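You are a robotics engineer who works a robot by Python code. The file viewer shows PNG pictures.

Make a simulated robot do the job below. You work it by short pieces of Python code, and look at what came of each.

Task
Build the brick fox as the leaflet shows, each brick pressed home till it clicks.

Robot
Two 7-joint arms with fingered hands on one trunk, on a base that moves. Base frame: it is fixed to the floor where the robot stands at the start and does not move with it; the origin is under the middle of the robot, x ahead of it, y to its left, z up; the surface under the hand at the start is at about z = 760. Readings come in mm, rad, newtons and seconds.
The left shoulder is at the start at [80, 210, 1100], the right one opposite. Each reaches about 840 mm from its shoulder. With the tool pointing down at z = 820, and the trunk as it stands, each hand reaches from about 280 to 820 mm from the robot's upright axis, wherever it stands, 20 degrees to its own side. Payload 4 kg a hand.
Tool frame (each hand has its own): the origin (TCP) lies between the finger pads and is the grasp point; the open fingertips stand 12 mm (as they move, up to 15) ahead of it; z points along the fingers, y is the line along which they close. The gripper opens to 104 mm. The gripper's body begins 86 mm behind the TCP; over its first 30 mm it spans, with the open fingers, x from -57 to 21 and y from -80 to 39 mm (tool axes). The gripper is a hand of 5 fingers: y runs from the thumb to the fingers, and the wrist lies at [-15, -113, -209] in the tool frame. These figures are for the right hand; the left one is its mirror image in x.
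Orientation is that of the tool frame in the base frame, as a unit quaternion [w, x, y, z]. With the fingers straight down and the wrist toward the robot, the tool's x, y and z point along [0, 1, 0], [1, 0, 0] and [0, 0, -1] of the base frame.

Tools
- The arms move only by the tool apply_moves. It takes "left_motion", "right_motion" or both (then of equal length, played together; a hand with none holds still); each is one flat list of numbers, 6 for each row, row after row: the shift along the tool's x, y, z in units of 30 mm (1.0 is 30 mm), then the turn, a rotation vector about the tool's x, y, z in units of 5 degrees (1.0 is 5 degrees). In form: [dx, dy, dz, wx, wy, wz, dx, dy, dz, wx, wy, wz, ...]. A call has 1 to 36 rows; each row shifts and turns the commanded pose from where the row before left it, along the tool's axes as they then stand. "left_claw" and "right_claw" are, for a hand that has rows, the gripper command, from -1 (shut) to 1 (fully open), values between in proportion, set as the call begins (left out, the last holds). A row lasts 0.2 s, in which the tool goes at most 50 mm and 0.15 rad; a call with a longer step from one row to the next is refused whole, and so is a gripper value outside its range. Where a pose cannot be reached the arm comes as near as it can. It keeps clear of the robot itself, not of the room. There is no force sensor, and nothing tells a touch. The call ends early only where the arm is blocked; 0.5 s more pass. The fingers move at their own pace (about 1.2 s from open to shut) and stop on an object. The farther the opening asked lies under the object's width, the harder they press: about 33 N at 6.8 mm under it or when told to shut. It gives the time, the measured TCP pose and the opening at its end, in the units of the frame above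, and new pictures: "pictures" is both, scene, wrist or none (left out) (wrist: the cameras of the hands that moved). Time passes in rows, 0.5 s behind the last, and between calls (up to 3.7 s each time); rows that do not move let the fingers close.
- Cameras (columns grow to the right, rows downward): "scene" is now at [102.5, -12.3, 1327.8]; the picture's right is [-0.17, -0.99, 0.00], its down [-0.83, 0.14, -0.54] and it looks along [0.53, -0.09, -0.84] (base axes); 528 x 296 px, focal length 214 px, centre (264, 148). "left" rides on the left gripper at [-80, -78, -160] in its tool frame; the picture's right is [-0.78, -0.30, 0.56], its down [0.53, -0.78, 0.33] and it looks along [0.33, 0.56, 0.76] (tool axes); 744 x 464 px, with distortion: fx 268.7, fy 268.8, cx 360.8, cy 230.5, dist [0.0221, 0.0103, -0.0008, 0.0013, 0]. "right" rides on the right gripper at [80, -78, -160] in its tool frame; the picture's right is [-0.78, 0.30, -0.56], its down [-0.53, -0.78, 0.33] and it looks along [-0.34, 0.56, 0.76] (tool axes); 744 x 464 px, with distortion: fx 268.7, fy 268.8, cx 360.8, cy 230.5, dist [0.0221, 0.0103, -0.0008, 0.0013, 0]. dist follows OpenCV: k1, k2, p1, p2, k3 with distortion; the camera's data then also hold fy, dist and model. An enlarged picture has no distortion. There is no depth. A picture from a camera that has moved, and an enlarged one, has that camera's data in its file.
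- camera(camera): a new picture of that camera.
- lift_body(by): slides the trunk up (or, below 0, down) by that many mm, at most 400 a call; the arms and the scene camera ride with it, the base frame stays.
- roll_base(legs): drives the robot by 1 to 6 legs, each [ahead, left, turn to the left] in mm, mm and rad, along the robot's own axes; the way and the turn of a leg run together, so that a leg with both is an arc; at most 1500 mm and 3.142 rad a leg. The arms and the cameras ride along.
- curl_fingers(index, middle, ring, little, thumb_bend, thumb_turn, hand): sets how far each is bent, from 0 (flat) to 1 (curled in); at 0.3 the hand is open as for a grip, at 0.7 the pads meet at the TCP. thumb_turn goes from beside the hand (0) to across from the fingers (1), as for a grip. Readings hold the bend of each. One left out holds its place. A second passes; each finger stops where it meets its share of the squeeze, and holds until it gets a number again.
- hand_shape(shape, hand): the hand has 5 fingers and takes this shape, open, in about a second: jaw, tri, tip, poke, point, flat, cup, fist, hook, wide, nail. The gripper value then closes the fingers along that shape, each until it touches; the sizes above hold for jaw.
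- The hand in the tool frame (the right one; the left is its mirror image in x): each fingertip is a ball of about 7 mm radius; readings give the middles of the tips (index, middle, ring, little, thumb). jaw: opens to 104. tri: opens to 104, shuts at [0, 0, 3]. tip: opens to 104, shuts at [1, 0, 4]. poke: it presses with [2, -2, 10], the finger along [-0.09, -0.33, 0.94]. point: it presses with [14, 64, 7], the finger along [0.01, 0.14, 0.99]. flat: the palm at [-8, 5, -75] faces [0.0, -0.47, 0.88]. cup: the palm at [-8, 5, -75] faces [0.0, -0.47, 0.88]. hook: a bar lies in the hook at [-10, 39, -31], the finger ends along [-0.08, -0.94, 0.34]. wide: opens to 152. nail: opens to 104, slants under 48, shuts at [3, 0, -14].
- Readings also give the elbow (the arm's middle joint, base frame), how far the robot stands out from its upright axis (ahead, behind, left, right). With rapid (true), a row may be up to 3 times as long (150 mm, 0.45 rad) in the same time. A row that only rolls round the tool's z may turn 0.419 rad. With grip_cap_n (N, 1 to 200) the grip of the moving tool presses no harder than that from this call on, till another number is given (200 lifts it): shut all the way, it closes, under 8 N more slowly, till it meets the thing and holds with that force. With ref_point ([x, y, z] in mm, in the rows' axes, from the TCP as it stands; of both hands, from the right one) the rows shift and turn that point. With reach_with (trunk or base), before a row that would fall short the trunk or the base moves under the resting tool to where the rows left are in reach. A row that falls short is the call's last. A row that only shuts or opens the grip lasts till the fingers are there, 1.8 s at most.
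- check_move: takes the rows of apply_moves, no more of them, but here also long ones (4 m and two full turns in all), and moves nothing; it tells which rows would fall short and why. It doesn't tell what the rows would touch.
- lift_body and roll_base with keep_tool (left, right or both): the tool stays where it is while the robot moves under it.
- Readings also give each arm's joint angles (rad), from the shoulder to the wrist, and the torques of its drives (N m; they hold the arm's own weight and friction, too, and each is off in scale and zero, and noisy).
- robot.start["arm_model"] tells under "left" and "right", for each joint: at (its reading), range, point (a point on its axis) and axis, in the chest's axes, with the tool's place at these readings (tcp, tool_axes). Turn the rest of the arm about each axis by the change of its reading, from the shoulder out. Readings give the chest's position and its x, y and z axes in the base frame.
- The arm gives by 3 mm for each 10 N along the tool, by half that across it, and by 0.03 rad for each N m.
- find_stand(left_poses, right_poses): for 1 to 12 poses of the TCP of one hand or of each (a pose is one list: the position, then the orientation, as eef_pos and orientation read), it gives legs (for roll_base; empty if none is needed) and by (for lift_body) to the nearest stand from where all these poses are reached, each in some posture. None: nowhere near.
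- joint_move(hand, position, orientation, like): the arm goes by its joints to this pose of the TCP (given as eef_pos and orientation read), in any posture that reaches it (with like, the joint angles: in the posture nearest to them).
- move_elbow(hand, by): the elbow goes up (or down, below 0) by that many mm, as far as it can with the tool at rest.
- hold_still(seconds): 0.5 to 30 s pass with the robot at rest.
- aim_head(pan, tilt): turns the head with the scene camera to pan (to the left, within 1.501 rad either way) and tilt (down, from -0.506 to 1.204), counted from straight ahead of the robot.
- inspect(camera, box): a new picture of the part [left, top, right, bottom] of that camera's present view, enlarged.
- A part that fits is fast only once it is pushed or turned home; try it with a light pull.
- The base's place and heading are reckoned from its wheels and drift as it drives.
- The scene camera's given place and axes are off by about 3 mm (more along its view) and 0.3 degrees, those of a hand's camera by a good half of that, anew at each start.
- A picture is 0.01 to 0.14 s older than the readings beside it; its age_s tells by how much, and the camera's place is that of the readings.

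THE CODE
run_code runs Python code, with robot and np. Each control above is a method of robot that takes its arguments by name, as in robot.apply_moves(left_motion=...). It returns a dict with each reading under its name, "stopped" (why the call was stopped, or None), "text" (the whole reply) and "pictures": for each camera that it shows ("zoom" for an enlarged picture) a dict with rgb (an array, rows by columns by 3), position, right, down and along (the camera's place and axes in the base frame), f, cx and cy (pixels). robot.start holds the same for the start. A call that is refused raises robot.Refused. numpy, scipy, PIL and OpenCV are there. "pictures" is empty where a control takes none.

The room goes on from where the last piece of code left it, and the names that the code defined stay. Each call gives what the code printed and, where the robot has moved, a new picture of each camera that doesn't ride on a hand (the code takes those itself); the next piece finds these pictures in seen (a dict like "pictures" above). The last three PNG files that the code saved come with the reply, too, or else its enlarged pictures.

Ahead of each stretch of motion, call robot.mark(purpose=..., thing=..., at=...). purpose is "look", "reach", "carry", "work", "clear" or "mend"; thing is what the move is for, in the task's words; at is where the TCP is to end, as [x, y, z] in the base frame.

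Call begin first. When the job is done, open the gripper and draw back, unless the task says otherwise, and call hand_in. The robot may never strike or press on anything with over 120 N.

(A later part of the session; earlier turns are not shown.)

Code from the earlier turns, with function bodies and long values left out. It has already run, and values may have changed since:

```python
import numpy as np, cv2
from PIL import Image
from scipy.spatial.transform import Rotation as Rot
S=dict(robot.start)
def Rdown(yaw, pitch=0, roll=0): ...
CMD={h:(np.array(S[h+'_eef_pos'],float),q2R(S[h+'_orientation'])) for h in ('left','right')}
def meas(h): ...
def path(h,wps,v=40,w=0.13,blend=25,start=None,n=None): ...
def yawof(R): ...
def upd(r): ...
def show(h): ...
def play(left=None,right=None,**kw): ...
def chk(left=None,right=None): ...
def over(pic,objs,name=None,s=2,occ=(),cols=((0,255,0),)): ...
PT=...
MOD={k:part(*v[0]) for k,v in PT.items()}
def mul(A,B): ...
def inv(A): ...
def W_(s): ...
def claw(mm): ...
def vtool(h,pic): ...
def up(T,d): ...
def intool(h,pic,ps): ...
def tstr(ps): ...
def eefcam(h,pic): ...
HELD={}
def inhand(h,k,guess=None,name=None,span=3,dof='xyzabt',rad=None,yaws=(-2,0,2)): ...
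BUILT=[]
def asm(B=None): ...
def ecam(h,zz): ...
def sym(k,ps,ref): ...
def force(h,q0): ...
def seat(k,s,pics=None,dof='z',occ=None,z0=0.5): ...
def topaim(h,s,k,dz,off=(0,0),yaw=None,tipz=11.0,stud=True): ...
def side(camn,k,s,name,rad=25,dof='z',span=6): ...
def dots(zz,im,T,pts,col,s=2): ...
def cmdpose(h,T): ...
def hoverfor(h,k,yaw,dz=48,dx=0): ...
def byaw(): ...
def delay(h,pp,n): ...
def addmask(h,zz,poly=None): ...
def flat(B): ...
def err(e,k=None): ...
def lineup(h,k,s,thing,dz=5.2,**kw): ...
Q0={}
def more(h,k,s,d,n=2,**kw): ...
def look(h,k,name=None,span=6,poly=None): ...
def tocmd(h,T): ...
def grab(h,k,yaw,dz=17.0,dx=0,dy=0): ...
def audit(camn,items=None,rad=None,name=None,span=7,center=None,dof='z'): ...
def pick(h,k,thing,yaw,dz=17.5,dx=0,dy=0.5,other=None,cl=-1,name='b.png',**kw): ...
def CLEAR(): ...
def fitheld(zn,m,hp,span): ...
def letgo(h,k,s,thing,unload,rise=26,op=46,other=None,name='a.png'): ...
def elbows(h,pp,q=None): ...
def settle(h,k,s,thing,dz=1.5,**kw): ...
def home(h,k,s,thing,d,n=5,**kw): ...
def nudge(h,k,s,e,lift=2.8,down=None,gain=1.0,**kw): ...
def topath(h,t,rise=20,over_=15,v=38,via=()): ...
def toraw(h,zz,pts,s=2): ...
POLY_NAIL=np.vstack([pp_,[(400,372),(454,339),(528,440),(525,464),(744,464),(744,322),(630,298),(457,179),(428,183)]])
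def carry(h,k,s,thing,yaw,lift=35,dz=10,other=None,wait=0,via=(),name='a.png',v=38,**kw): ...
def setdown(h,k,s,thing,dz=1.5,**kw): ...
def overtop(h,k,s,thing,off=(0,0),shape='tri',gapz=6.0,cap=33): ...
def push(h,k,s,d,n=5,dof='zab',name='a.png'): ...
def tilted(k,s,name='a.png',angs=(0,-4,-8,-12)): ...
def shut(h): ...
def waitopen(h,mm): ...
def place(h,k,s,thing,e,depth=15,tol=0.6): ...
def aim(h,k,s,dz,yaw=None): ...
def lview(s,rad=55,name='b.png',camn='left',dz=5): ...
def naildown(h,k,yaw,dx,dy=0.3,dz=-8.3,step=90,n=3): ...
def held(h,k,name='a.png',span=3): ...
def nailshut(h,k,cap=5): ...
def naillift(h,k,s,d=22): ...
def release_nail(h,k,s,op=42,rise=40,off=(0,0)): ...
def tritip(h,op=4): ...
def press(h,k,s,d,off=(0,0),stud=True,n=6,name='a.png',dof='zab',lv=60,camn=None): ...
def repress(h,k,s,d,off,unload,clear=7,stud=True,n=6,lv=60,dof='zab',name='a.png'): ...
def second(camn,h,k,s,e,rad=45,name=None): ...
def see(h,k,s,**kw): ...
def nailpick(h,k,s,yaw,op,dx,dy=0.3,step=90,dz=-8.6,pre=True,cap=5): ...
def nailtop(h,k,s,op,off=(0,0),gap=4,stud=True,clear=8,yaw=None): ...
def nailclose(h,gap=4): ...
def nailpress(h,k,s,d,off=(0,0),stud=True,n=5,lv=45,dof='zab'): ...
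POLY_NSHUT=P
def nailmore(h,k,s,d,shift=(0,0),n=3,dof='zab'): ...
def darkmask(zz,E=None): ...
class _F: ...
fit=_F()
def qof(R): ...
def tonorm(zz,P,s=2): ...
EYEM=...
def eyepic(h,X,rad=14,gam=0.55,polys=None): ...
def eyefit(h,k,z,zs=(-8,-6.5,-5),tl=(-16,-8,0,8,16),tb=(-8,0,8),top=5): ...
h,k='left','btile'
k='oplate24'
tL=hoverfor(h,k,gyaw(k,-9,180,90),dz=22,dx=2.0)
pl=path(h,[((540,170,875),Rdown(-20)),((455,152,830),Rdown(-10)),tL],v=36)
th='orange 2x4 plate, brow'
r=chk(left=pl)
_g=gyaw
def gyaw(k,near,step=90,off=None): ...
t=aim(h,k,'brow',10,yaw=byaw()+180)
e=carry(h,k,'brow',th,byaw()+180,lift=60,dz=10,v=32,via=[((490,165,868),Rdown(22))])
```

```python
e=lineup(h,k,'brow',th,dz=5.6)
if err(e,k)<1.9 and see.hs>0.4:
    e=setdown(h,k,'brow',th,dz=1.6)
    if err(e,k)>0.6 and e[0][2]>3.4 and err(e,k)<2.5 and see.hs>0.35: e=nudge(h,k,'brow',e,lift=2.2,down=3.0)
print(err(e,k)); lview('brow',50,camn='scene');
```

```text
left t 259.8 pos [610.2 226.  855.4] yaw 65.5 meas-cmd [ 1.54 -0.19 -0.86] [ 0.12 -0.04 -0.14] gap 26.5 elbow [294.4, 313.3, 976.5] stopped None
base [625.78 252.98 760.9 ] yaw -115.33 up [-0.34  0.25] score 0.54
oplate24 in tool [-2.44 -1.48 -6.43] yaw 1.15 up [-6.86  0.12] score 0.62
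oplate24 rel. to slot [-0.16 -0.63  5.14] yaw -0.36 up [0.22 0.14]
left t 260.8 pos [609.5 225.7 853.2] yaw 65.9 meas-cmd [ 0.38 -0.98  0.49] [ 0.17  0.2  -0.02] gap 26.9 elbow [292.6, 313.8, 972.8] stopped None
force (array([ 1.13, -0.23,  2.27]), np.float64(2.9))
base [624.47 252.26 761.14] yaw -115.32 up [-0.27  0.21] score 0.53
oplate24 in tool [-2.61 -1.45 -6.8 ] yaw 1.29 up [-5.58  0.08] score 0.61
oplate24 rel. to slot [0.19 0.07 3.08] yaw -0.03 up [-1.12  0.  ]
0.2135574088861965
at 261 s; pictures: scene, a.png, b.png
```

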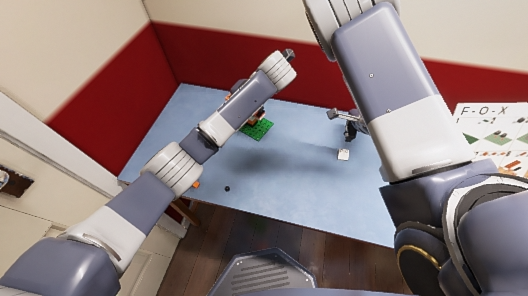

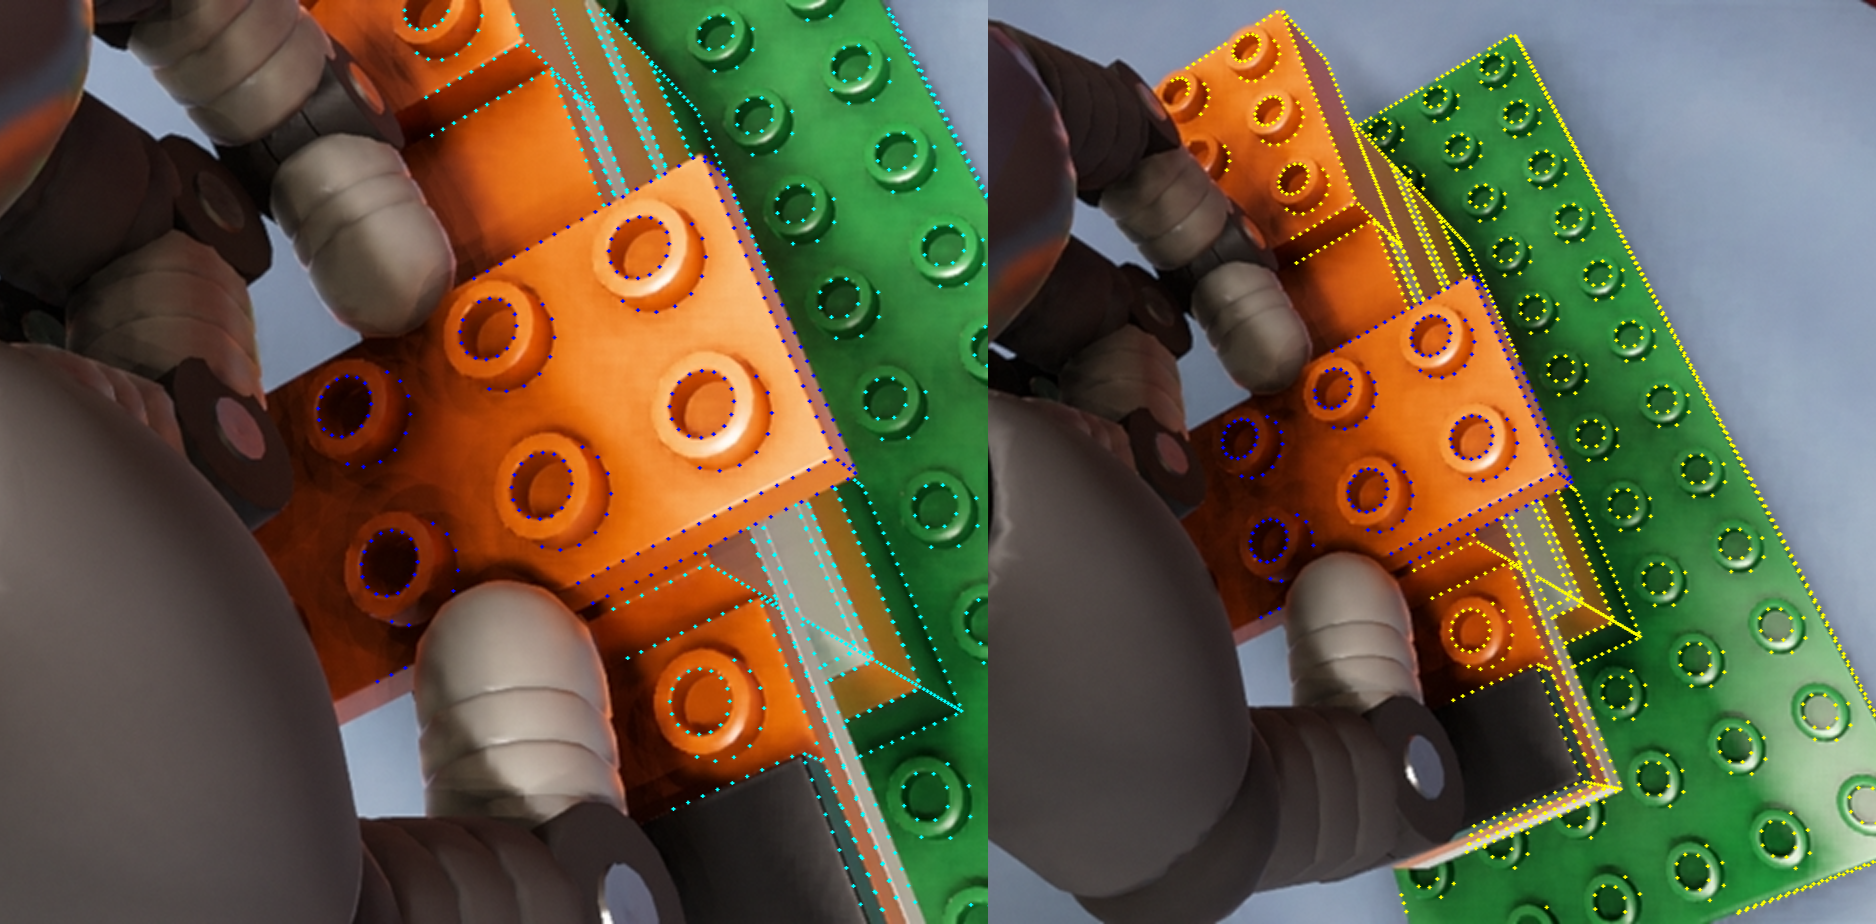

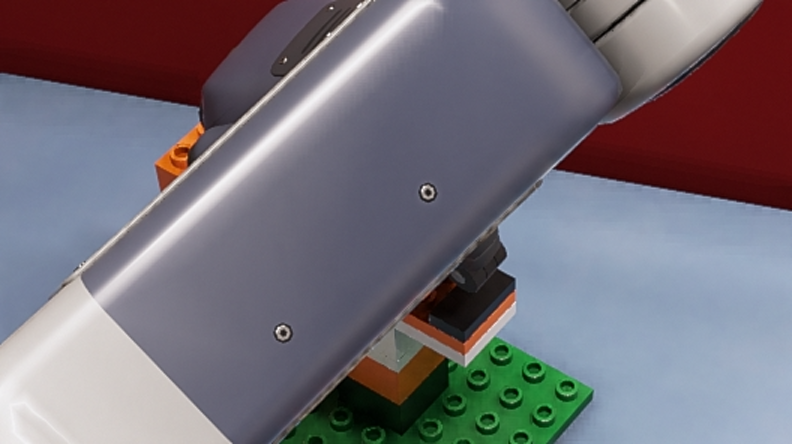

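```python
e=nailtop(h,k,'brow',40)
if 1.5<e[0][2]<4.2 and fit.score>0.35 and nailclose(h): e=nailpress(h,k,'brow',16.5,off=(-1,0),n=6)
```

```text
left t 262.3 pos [608.  225.6 867.7] yaw 66.1 meas-cmd [ 0.4  -0.11 -0.59] [-0.1   0.03  0.14] gap 40.5 elbow [308.0, 297.1, 1000.9] stopped None
[-0.5, 26.9, -12.9] [-1.8, -27.9, -14.7]
base [625.17 253.66 760.75] yaw -115.28 up [-0.26  0.23] score 0.57
seat oplate24 [ 0.02 -0.01  3.36] yaw -0.00 up [0. 0.] score 0.39
seat oplate24 [ 0.02 -0.01  3.06] yaw -0.00 up [-0.92 -0.06] score 0.54
left t 264.4 pos [608.2 225.6 867.6] yaw 66.1 meas-cmd [ 0.6  -0.11 -0.69] [-0.1   0.03  0.14] gap 3.8 elbow [308.0, 297.1, 1000.9] stopped None
[ -3.9   7.  -13.7] [ -2.7  -9.  -15.6]
left t 266.3 pos [609.2 231.2 855.2] yaw 66.3 meas-cmd [ 2.28  3.26 10.61] [ 0.34 -0.65  0.39] gap 5.7 elbow [303.9, 297.2, 995.2] stopped None
force (array([-4.16,  4.27, 18.66]), np.float64(16.9)) [-6.6, 5.1, -17.0] [-3.4, -5.2, -19.3]
base [625.15 252.45 761.77] yaw -115.22 up [0.08 0.05] score 0.57
seat oplate24 [ 0.    0.   -0.58] yaw -0.00 up [-0. -0.] score 0.49
seat oplate24 [ 0.    0.   -0.08] yaw 0.00 up [ 0.81 -0.36] score 0.58
scene base [626.47 256.16 756.78] yaw -115.22 up [0. 0.] 0.24
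seat oplate24 [0.   0.   2.86] yaw 0.35 up [ 5.92 -6.7 ] score 0.01
at 266 s; pictures: scene, a.png, b.png
```

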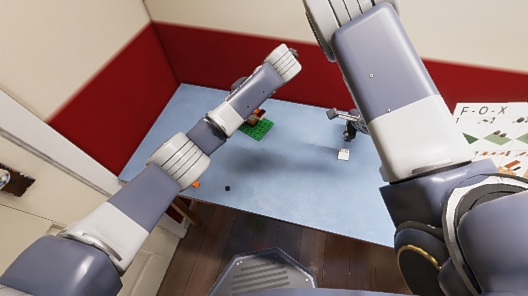

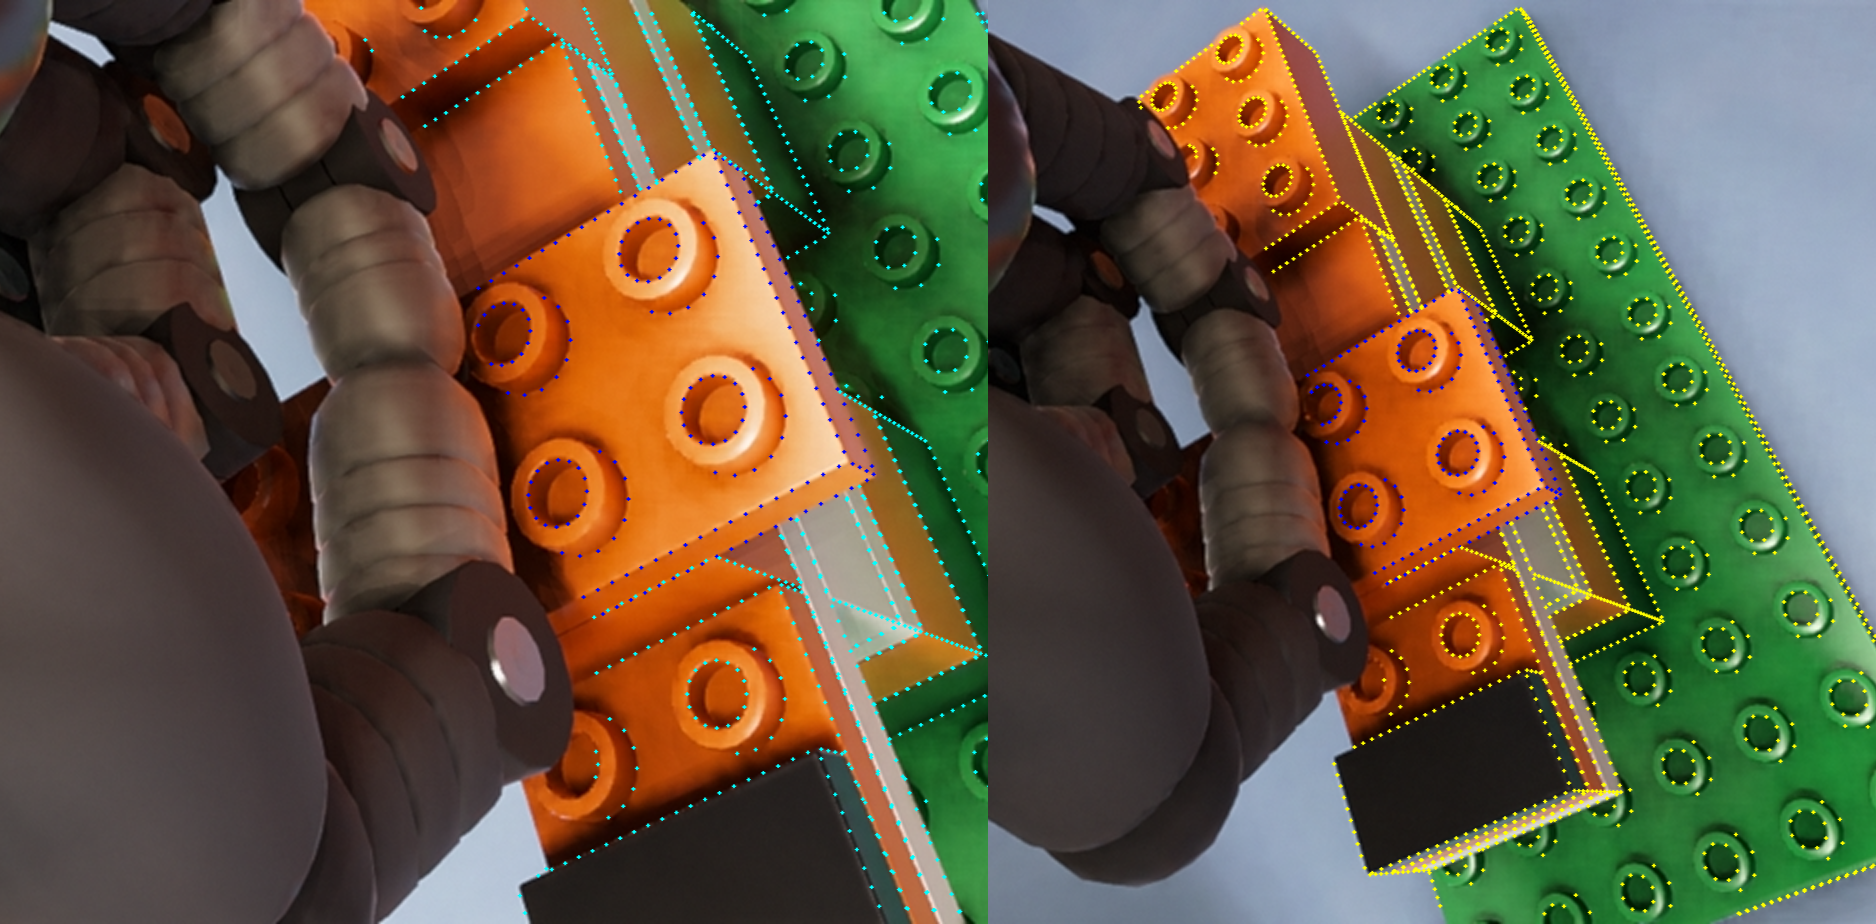

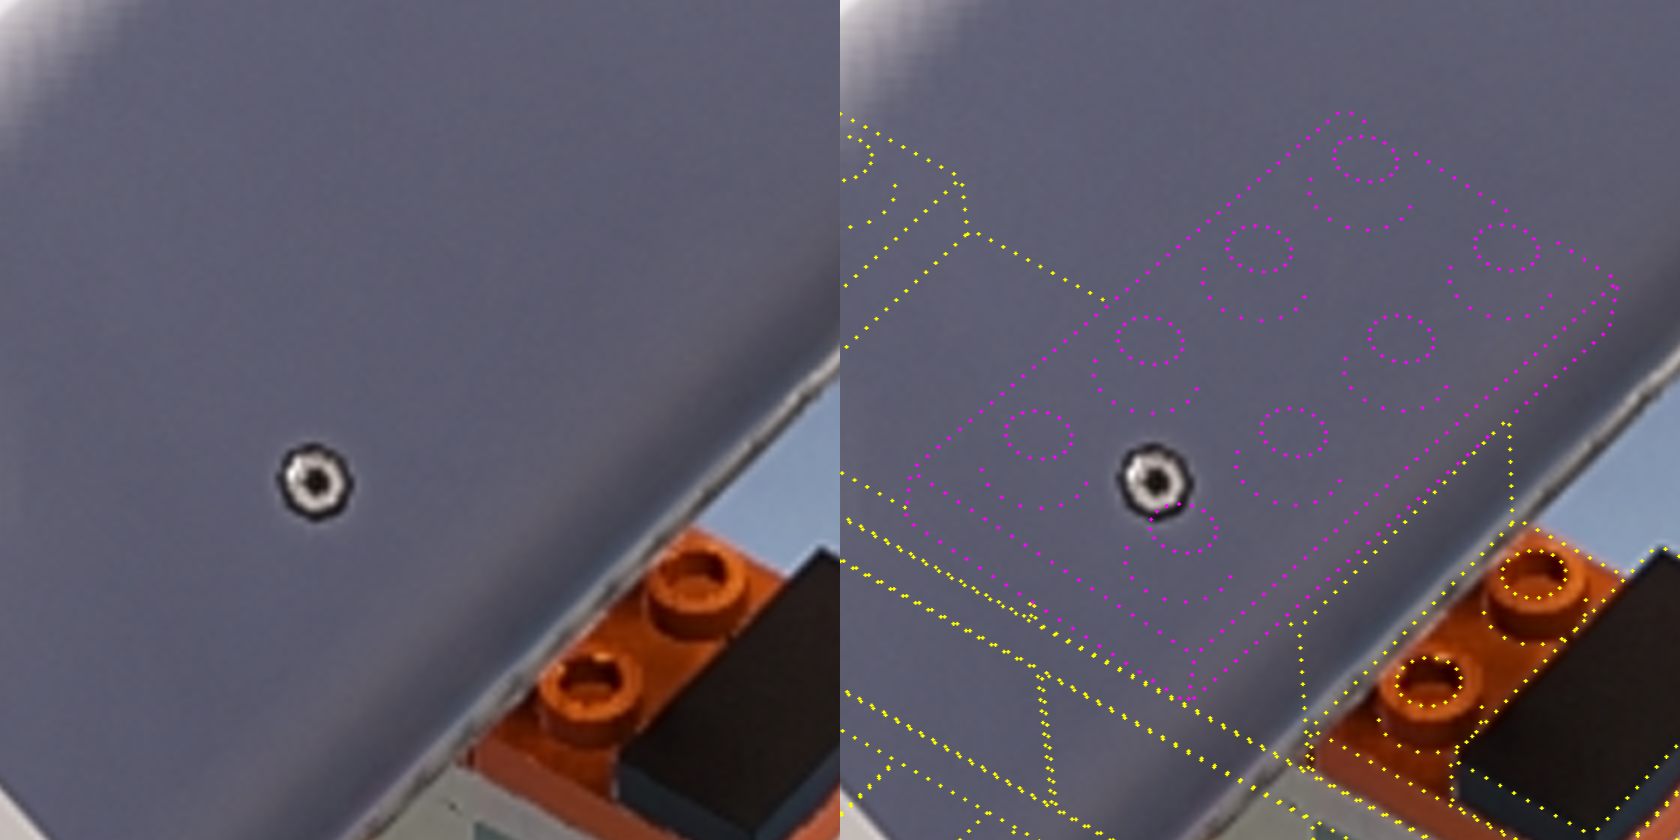

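```python
BUILT.append(('oplate24','brow'))
c=CMD[h]; robot.mark(purpose='clear',thing=th,at=[float(x) for x in up(c,46)[0]])
play(left=path(h,[up(c,46)],n=3)); see(h,k,'brow',held=False,span=3,poly=POLY_NSHUT); seat(k,'brow',dof='zab')
Image.fromarray(cv2.resize(see.zn['rgb'],None,fx=2,fy=2,interpolation=cv2.INTER_CUBIC)).save('b.png')
E=meas('right'); hp=mul(E,HELD['right']); z=eyepic('right',hp[0]+[0,0,3]); o=eyefit('right','eyeB',z,top=4,tl=(-24,-16,-8,0,8,16,24))
```

```text
left t 267.9 pos [607.3 228.7 889.3] yaw 66.1 meas-cmd [ 0.38  0.76 -1.29] [ 0.23 -0.05  0.14] gap 4.9 elbow [313.2, 299.8, 1011.3] stopped None
base [625.78 252.41 760.54] yaw -115.33 up [ 0.04 -0.06] score 0.55
seat oplate24 [ 0.   -0.   -0.06] yaw 0.00 up [-0.  0.] score 0.54
seat oplate24 [-0.    0.    0.08] yaw 0.00 up [ 0.28 -0.2 ] score 0.56
0.426 [ 5.78 -2.19 -6.37] yaw -0.33 up [ -5.4  -10.71]
0.423 [ 5.75 -2.16 -6.35] yaw 0.24 up [ -5.21 -10.86]
0.418 [ 5.65 -2.12 -6.21] yaw -0.14 up [ -5.07 -10.6 ]
0.417 [ 5.86 -2.21 -6.48] yaw 0.62 up [ -5.55 -10.98]
at 268 s; pictures: scene, a.png, b.png
```

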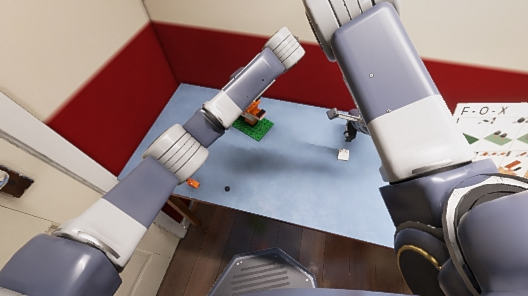

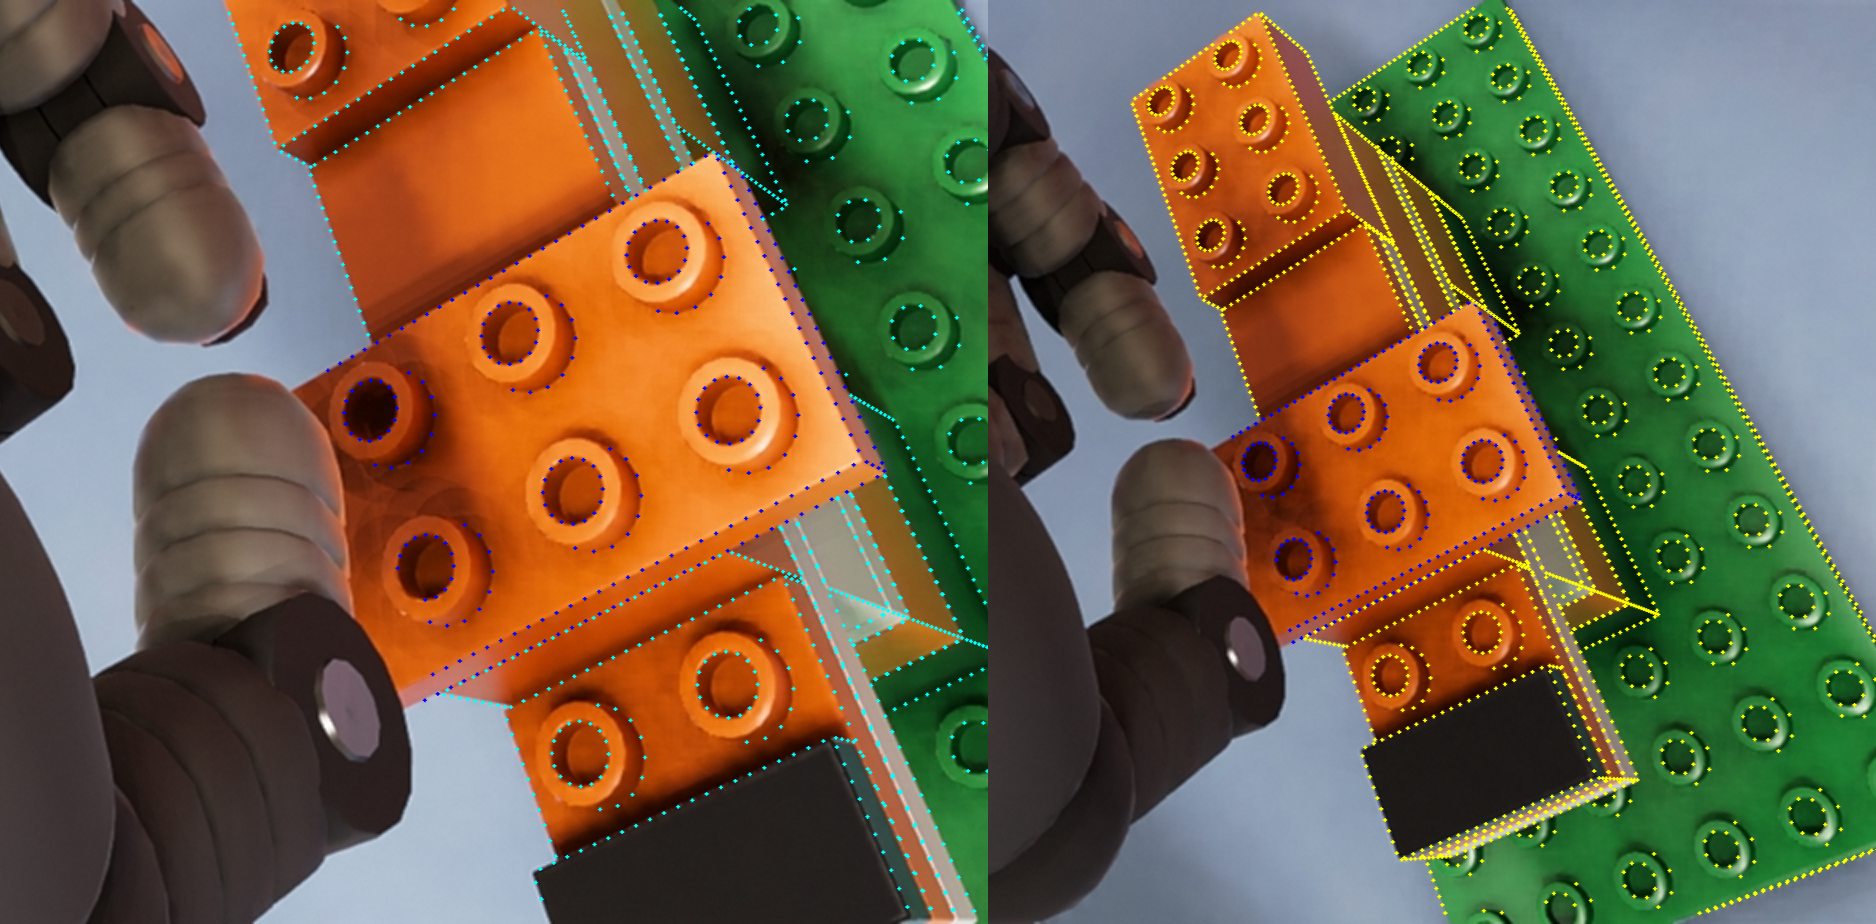

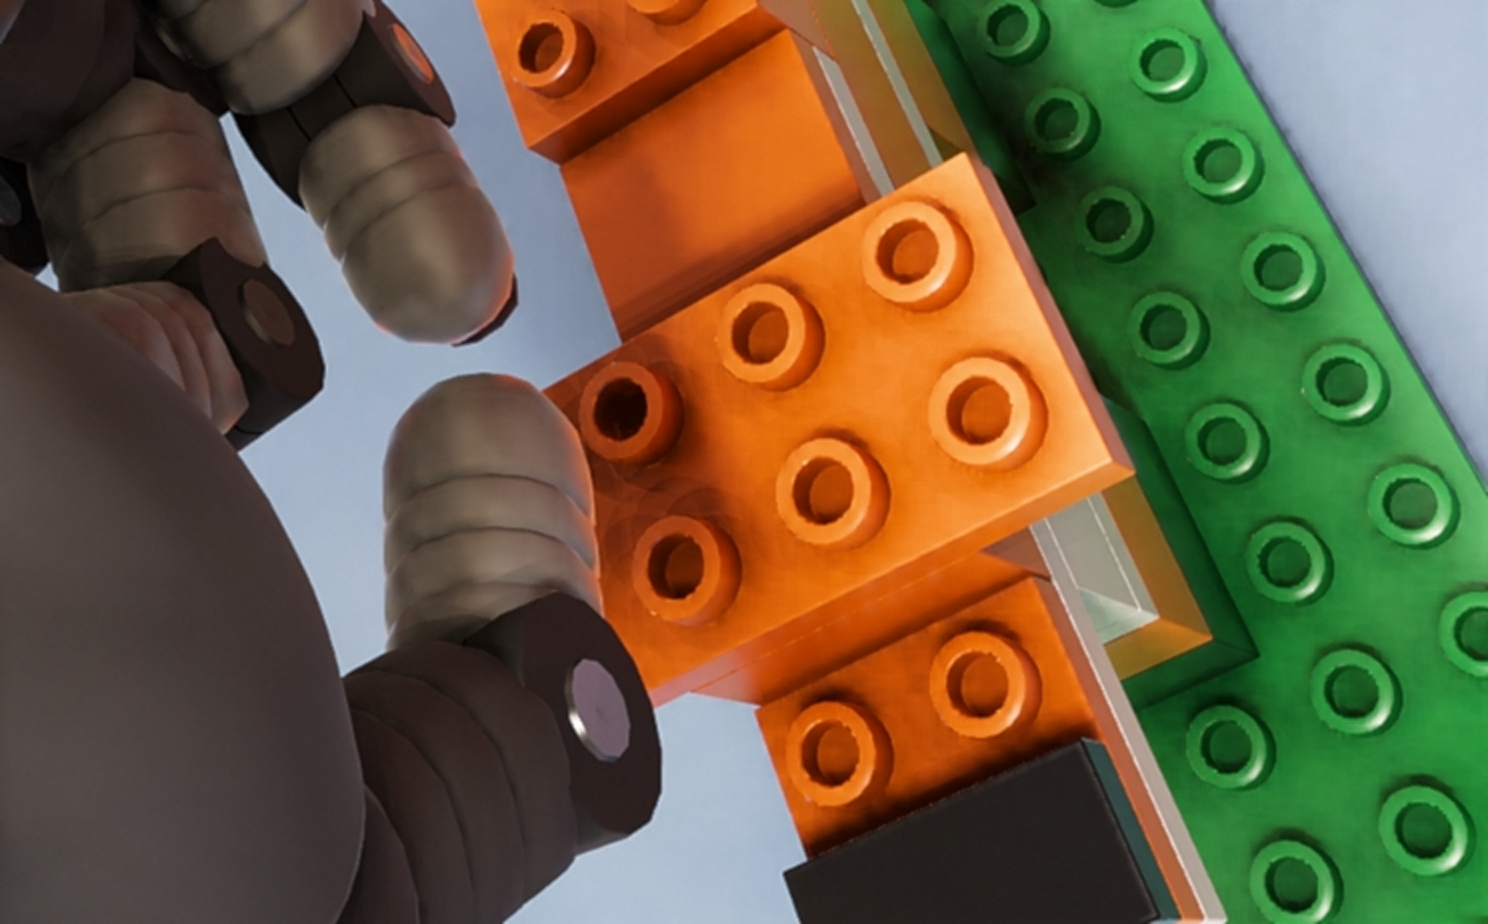

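```python
def camuv(h,T,X):
    s=-1 if h=='left' else 1; p=T[0]+T[1]@[80*s,-78,-160]
    r=np.array([-0.78,0.30*s,-0.56*s]); d=np.array([-0.53*s,-0.78,0.33]); a=np.array([-0.335*s,0.56,0.76]); v=T[1].T@(np.array(X)-p)
    return np.round([360.8+268.7*(v@r)/(v@a),230.5+268.7*(v@d)/(v@a),np.linalg.norm(v)])
X=W_('eye1')[0]+[0,0,5]; print(X)
for z_ in (783,810,840,870):
    print(z_,[(y,camuv('left',(np.array([356,248,z_]),Rdown(y)),X).tolist()) for y in (-20,0,20,35,50)])
```

```text
[601.5  219.58 867.92]
783 [(-20, [207.0, 86.0, 355.0]), (0, [261.0, 20.0, 336.0]), (20, [331.0, -51.0, 310.0]), (35, [405.0, -113.0, 286.0]), (50, [513.0, -187.0, 260.0])]
810 [(-20, [231.0, 104.0, 361.0]), (0, [283.0, 44.0, 343.0]), (20, [351.0, -17.0, 317.0]), (35, [421.0, -65.0, 294.0]), (50, [519.0, -116.0, 269.0])]
840 [(-20, [254.0, 121.0, 371.0]), (0, [304.0, 67.0, 353.0]), (20, [369.0, 16.0, 328.0]), (35, [435.0, -22.0, 306.0]), (50, [524.0, -57.0, 281.0])]
870 [(-20, [274.0, 136.0, 383.0]), (0, [322.0, 87.0, 365.0]), (20, [385.0, 43.0, 341.0]), (35, [447.0, 13.0, 320.0]), (50, [528.0, -11.0, 297.0])]
at 268 s; pictures: none, as the robot has not moved
```

```python
k='eyeA'; th='black round 1x1 plate, eye'
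tL=hoverfor(h,k,-30,dz=22,dx=2.5)
pl=path(h,[((520,232,885),Rdown(35)),((375,246,830),Rdown(-22)),tL],v=36); r=chk(left=pl)
if 'short' not in r['text']:
    robot.mark(purpose='reach',thing=th,at=[float(x) for x in up(tL,-30)[0]])
    play(left=pl,left_claw=claw(26)); print(S['left_fingertips']); print(waitopen(h,26)); look(h,k,name='a.png',poly=POLY_NAIL); audit('scene',rad=85,name='b.png',items=BUILT[-7:])
```

```text
every row is in reach
left fingertips at the last pose, as now bent (base frame): [[364.0, 243.0, 796.0], [359.0, 260.0, 830.0], [364.0, 277.0, 838.0], [369.0, 287.0, 844.0], [348.0, 254.0, 797.0]]
left t 271.5 pos [356.9 250.2 784.1] yaw -30.2 meas-cmd [-0.43 -0.2   2.1 ] [-0.06  0.1  -0.16] gap 26.3 elbow [17.7, 240.0, 842.1] stopped None
[[-2.1, 19.1, -13.6], [8.3, -3.5, -47.8], [24.8, -7.9, -55.0], [35.9, -8.0, -62.1], [-2.7, -21.0, -15.0]]
True
left eyeA [355.95 246.43 760.69] yaw 0.00 up [0. 0.] moved 1.8 score 0.43
scene base [626.34 255.91 756.4 ] yaw -115.20 up [0. 0.] 0.62
seat wplateB [0.   0.   0.91] yaw -0.00 up [0. 0.] score 0.54
seat o23 [0.   0.   0.52] yaw -0.00 up [0. 0.] score 0.58
seat oplate22 [0.  0.  0.7] yaw -0.00 up [0. 0.] score 0.61
seat otile [0.   0.   0.64] yaw -0.00 up [0. 0.] score 0.80
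seat orangeC [ 0.    0.   -0.55] yaw -0.00 up [0. 0.] score 0.62
seat btile [0.   0.   0.28] yaw 0.00 up [0. 0.] score 0.52
seat oplate24 [0.   0.   0.61] yaw 0.00 up [0. 0.] score 0.48
at 272 s; pictures: scene, a.png, b.png
```

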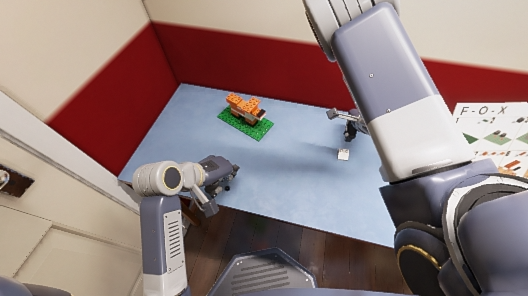

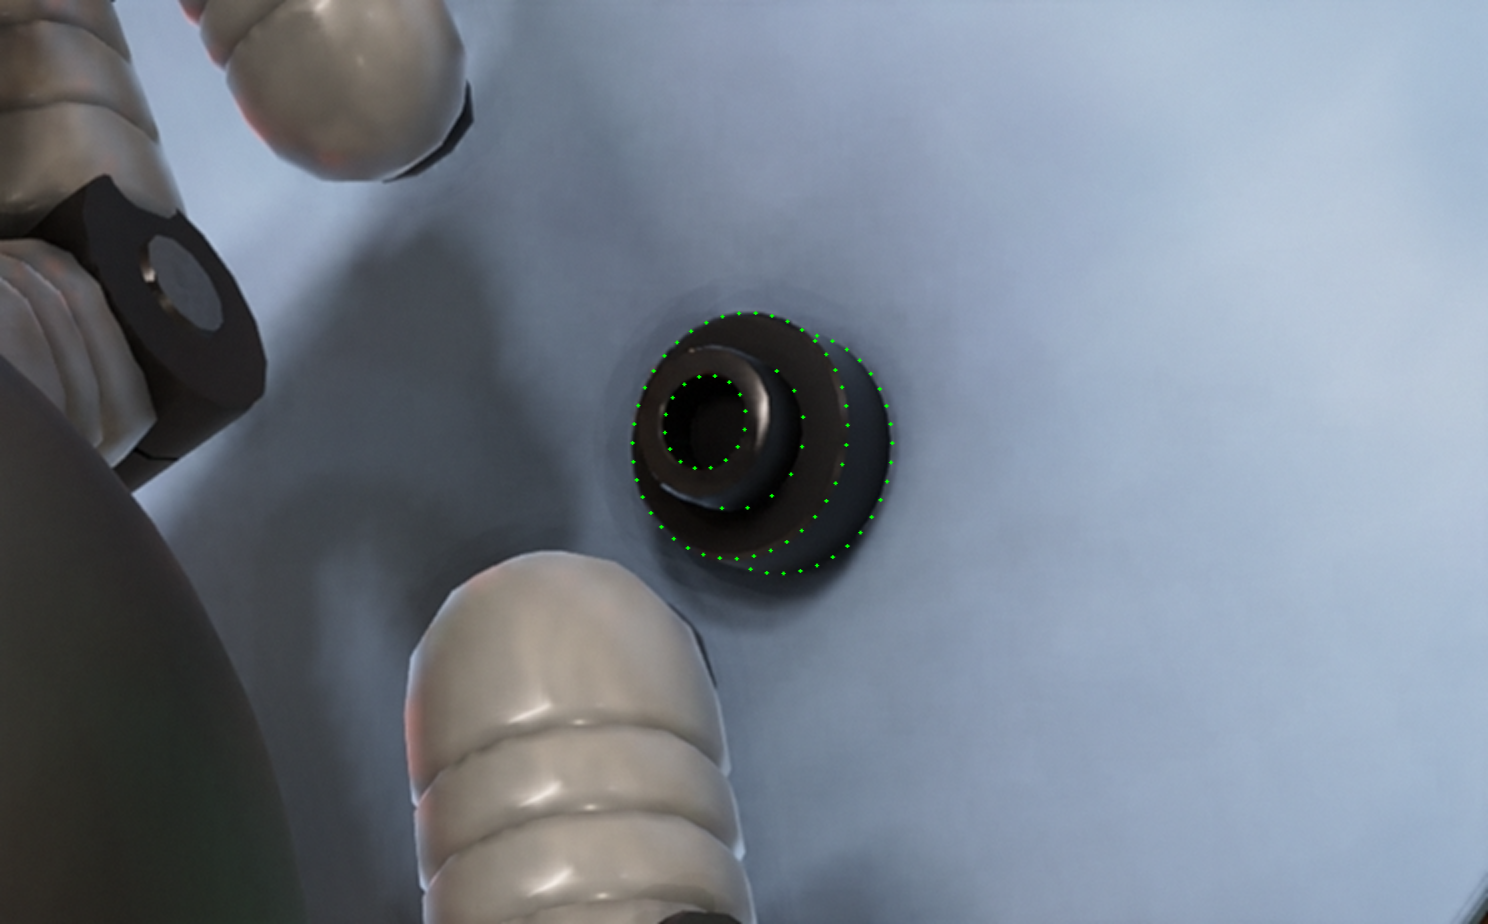

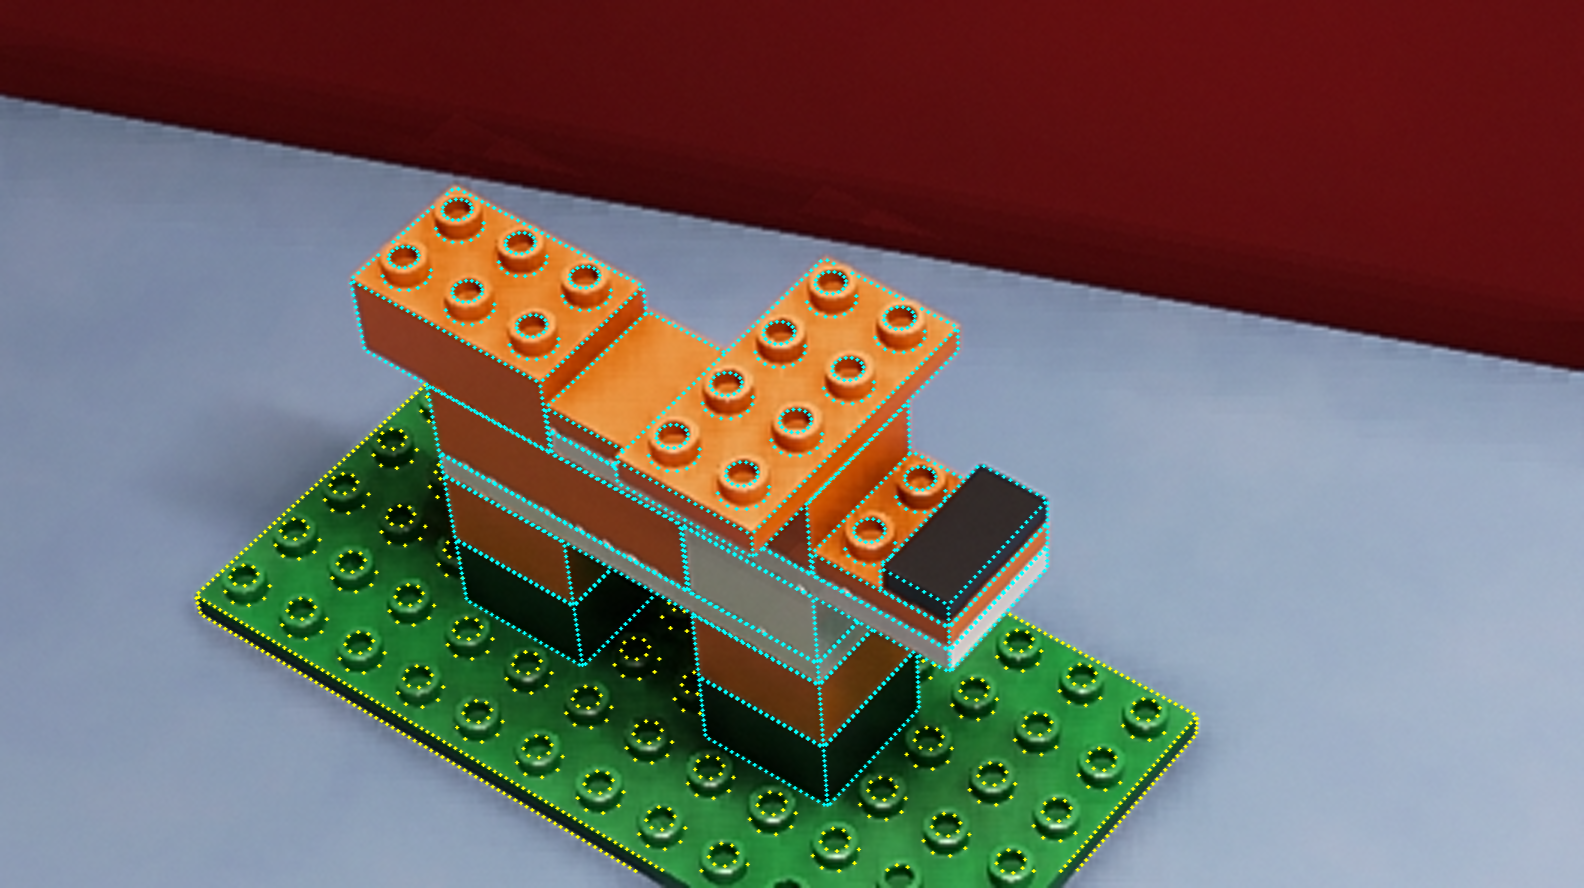

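```python
f=naildown(h,k,-30,2.7,0.8,dz=-8.0,step=0); over(look.zz,[(MOD[k],PT[k][1])],'a.png');
```

```text
left t 272.4 pos [358.7 249.9 753. ] yaw -30.2 meas-cmd [0.29 1.33 2.4 ] [-0.21  0.14 -0.31] gap 26.6 elbow [6.5, 211.7, 850.4] stopped None
(array([ 1.52, -0.09,  2.  ]), np.float64(3.1)) [-2.1, 19.1, -13.6] [-2.7, -21.0, -15.0]
left eyeA [355.77 247.79 760.72] yaw 0.00 up [0. 0.] moved 1.4 score 0.37
 before closing [-3.31 -1.47 -7.72] yaw 59.85 up [-0.16  0.04]
at 272 s; pictures: scene, a.png
```

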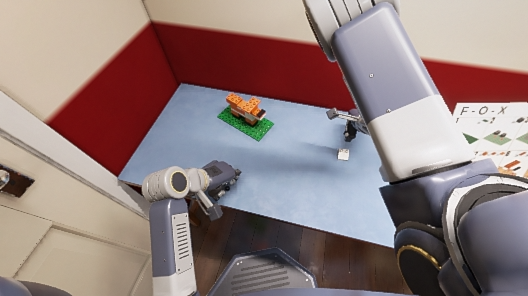

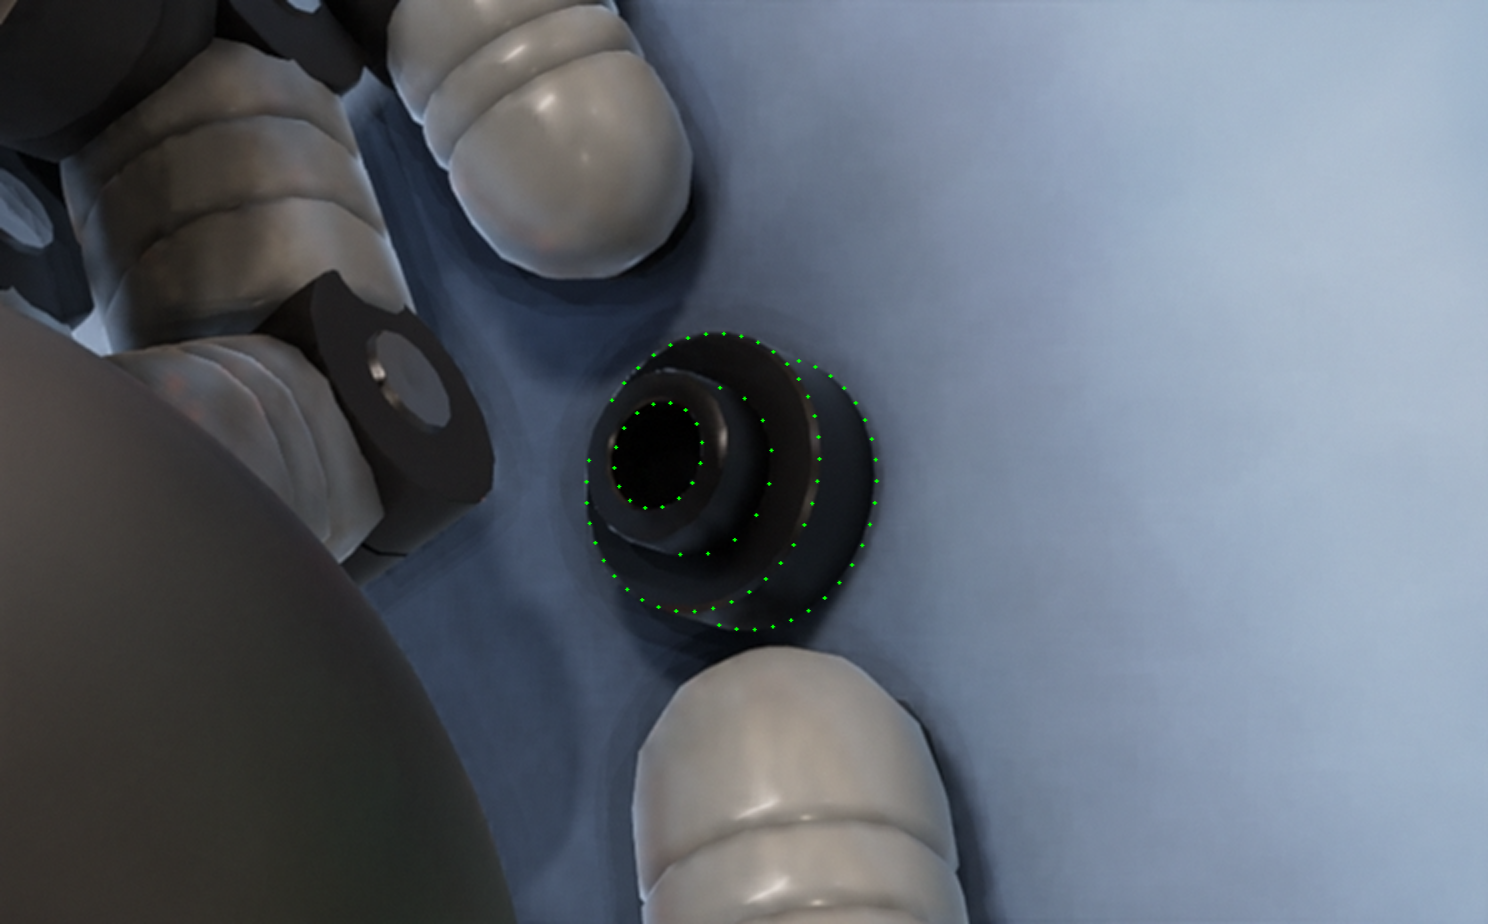

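```python
c=CMD[h]; t=(c[0]+c[1]@[-0.3,0,0.9],c[1]@Rot.from_euler('x',-2.2,degrees=True).as_matrix())
play(left=[t]); print(force(h,Q0[h]))
play(left=[CMD[h]]*2,left_claw=-1,grip_cap_n=5); print(S['left_fingertips'])
robot.mark(purpose='carry',thing=th,at=[float(x) for x in W_('eye2')[0]+[0,0,2]])
c=CMD[h]; play(left=[c,up(c,4),up(c,11),up(c,18),up(c,22)]); print(S['left_fingertips'])
E=meas(h); HELD[h]=(np.array([-3.3,-1.3,-6.5]),np.diag([1,-1,-1.])); hp=mul(E,HELD[h])
zl=eyepic(h,hp[0]+[0,0,3],polys=[]); Image.fromarray(cv2.resize(zl['rgb'],None,fx=2,fy=2,interpolation=cv2.INTER_CUBIC)).save('a.png')
```

```text
left t 273.1 pos [358.3 249.8 752.9] yaw -30.0 meas-cmd [0.03 1.49 3.2 ] [-0.17 -0.02 -0.15] gap 26.5 elbow [4.5, 199.7, 857.1] stopped None
(array([1.69, 0.38, 5.  ]), np.float64(6.0))
left t 274.0 pos [358.4 249.5 753.2] yaw -30.0 meas-cmd [0.13 1.19 3.5 ] [-0.13  0.14 -0.16] gap 12.1 elbow [8.1, 200.5, 853.2] stopped None
[[-2.7, 11.6, -14.6], [8.3, -3.5, -47.8], [24.8, -7.9, -55.0], [35.9, -8.0, -62.1], [-1.4, -16.0, -16.5]]
left t 275.5 pos [357.7 249.1 771.6] yaw -30.1 meas-cmd [-0.57  0.79 -0.1 ] [ 0.03  0.09 -0.25] gap 9.7 elbow [11.8, 210.8, 848.9] stopped None
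[[-4.0, 11.0, -13.3], [8.3, -2.8, -56.9], [25.2, -6.0, -62.9], [34.6, -6.5, -68.9], [-3.2, -14.5, -15.0]]
at 275 s; pictures: scene, a.png
```

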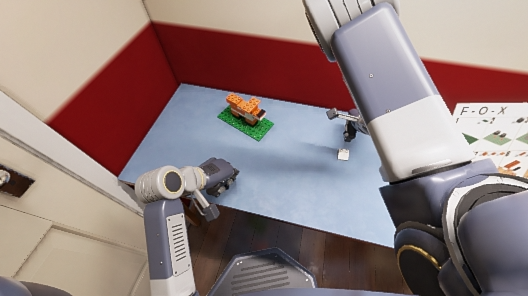

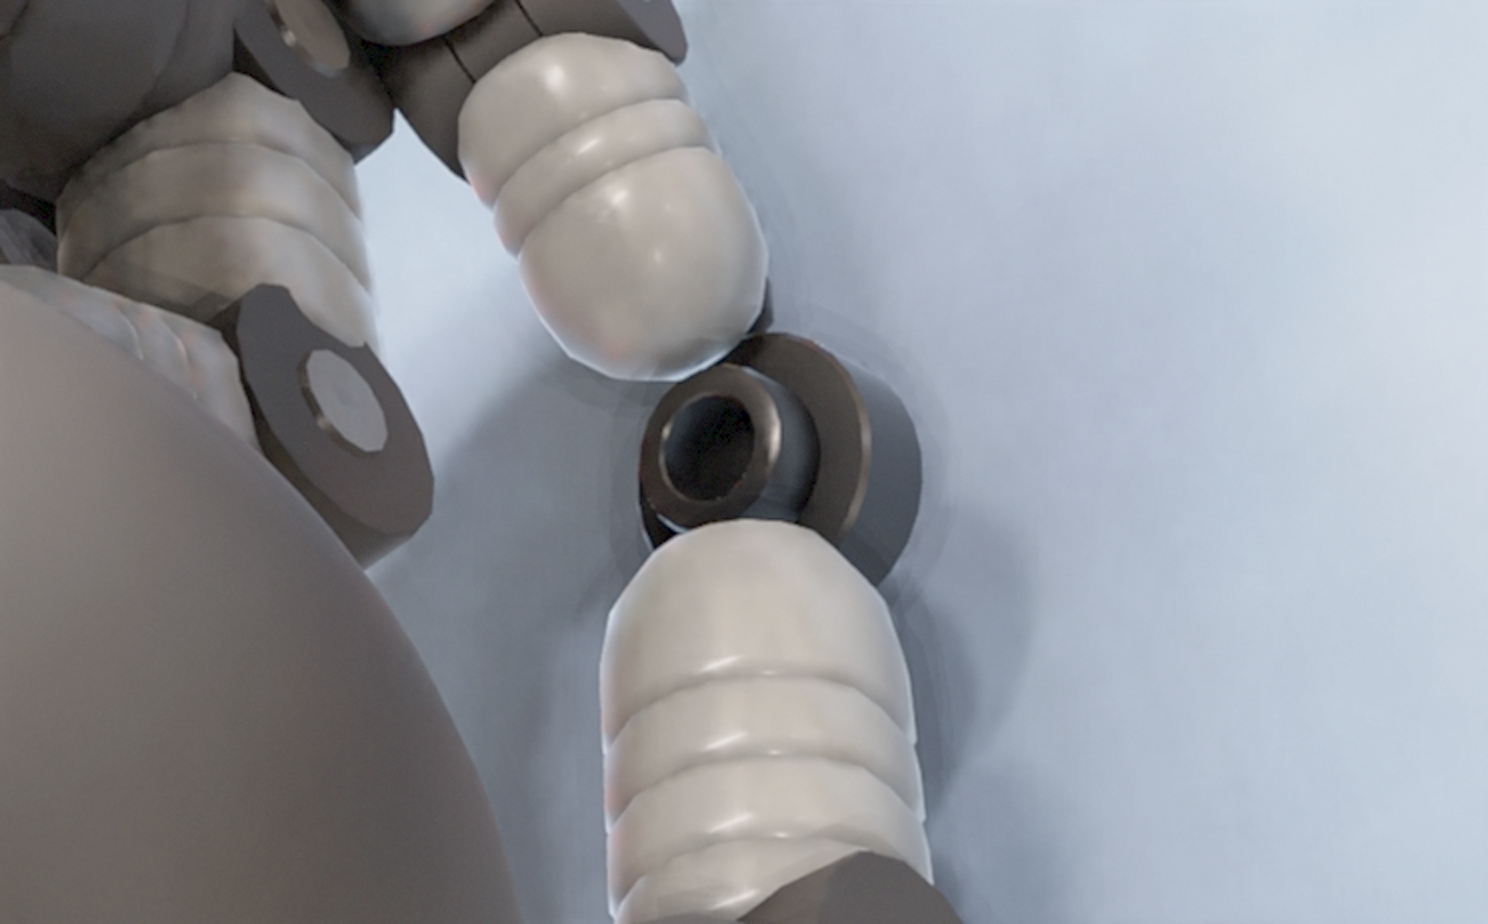

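```python
EYEM['left']=[tonorm(zl,[(765,235),(777,285),(777,330),(745,340),(712,368),(680,384),(610,382),(565,356),(515,260),(455,140),(570,30),(690,90)]),
 tonorm(zl,[(606,612),(642,560),(680,528),(735,514),(805,522),(842,548),(890,596),(935,880),(935,924),(600,924)])]
zl=eyepic('left',hp[0]+[0,0,3]); o=eyefit('left','eyeA',zl,top=4); over(zl,o,'a.png'); HELD['left']=mul(inv(meas('left')),o[0][1])
PK=(np.array([435,395,786.]),Rdown(-42)); print(camuv('left',PK,W_('eye1')[0]+[0,0,8]))
HELD['right']=(np.array([5.45,-1.8,-5.9]),Rot.from_euler('xy',[-11.6,-3.6],degrees=True).as_matrix().T@np.diag([1,-1,-1.])); print(tstr(HELD['right']))
```

```text
0.215 [-2.3  -0.26 -6.38] yaw 0.08 up [-3.11 -1.33]
0.213 [-1.56  0.58 -5.03] yaw -0.38 up [-6.01 -2.43]
0.198 [-2.71 -0.69 -7.94] yaw -0.24 up [-9.06 -1.83]
0.197 [-1.7   0.4  -4.98] yaw 0.06 up [-2.67 -1.85]
[255.  29. 333.]
[ 5.45 -1.8  -5.9 ] yaw 0.72 up [-3.6 11.5]
at 275 s; pictures: a.png
```

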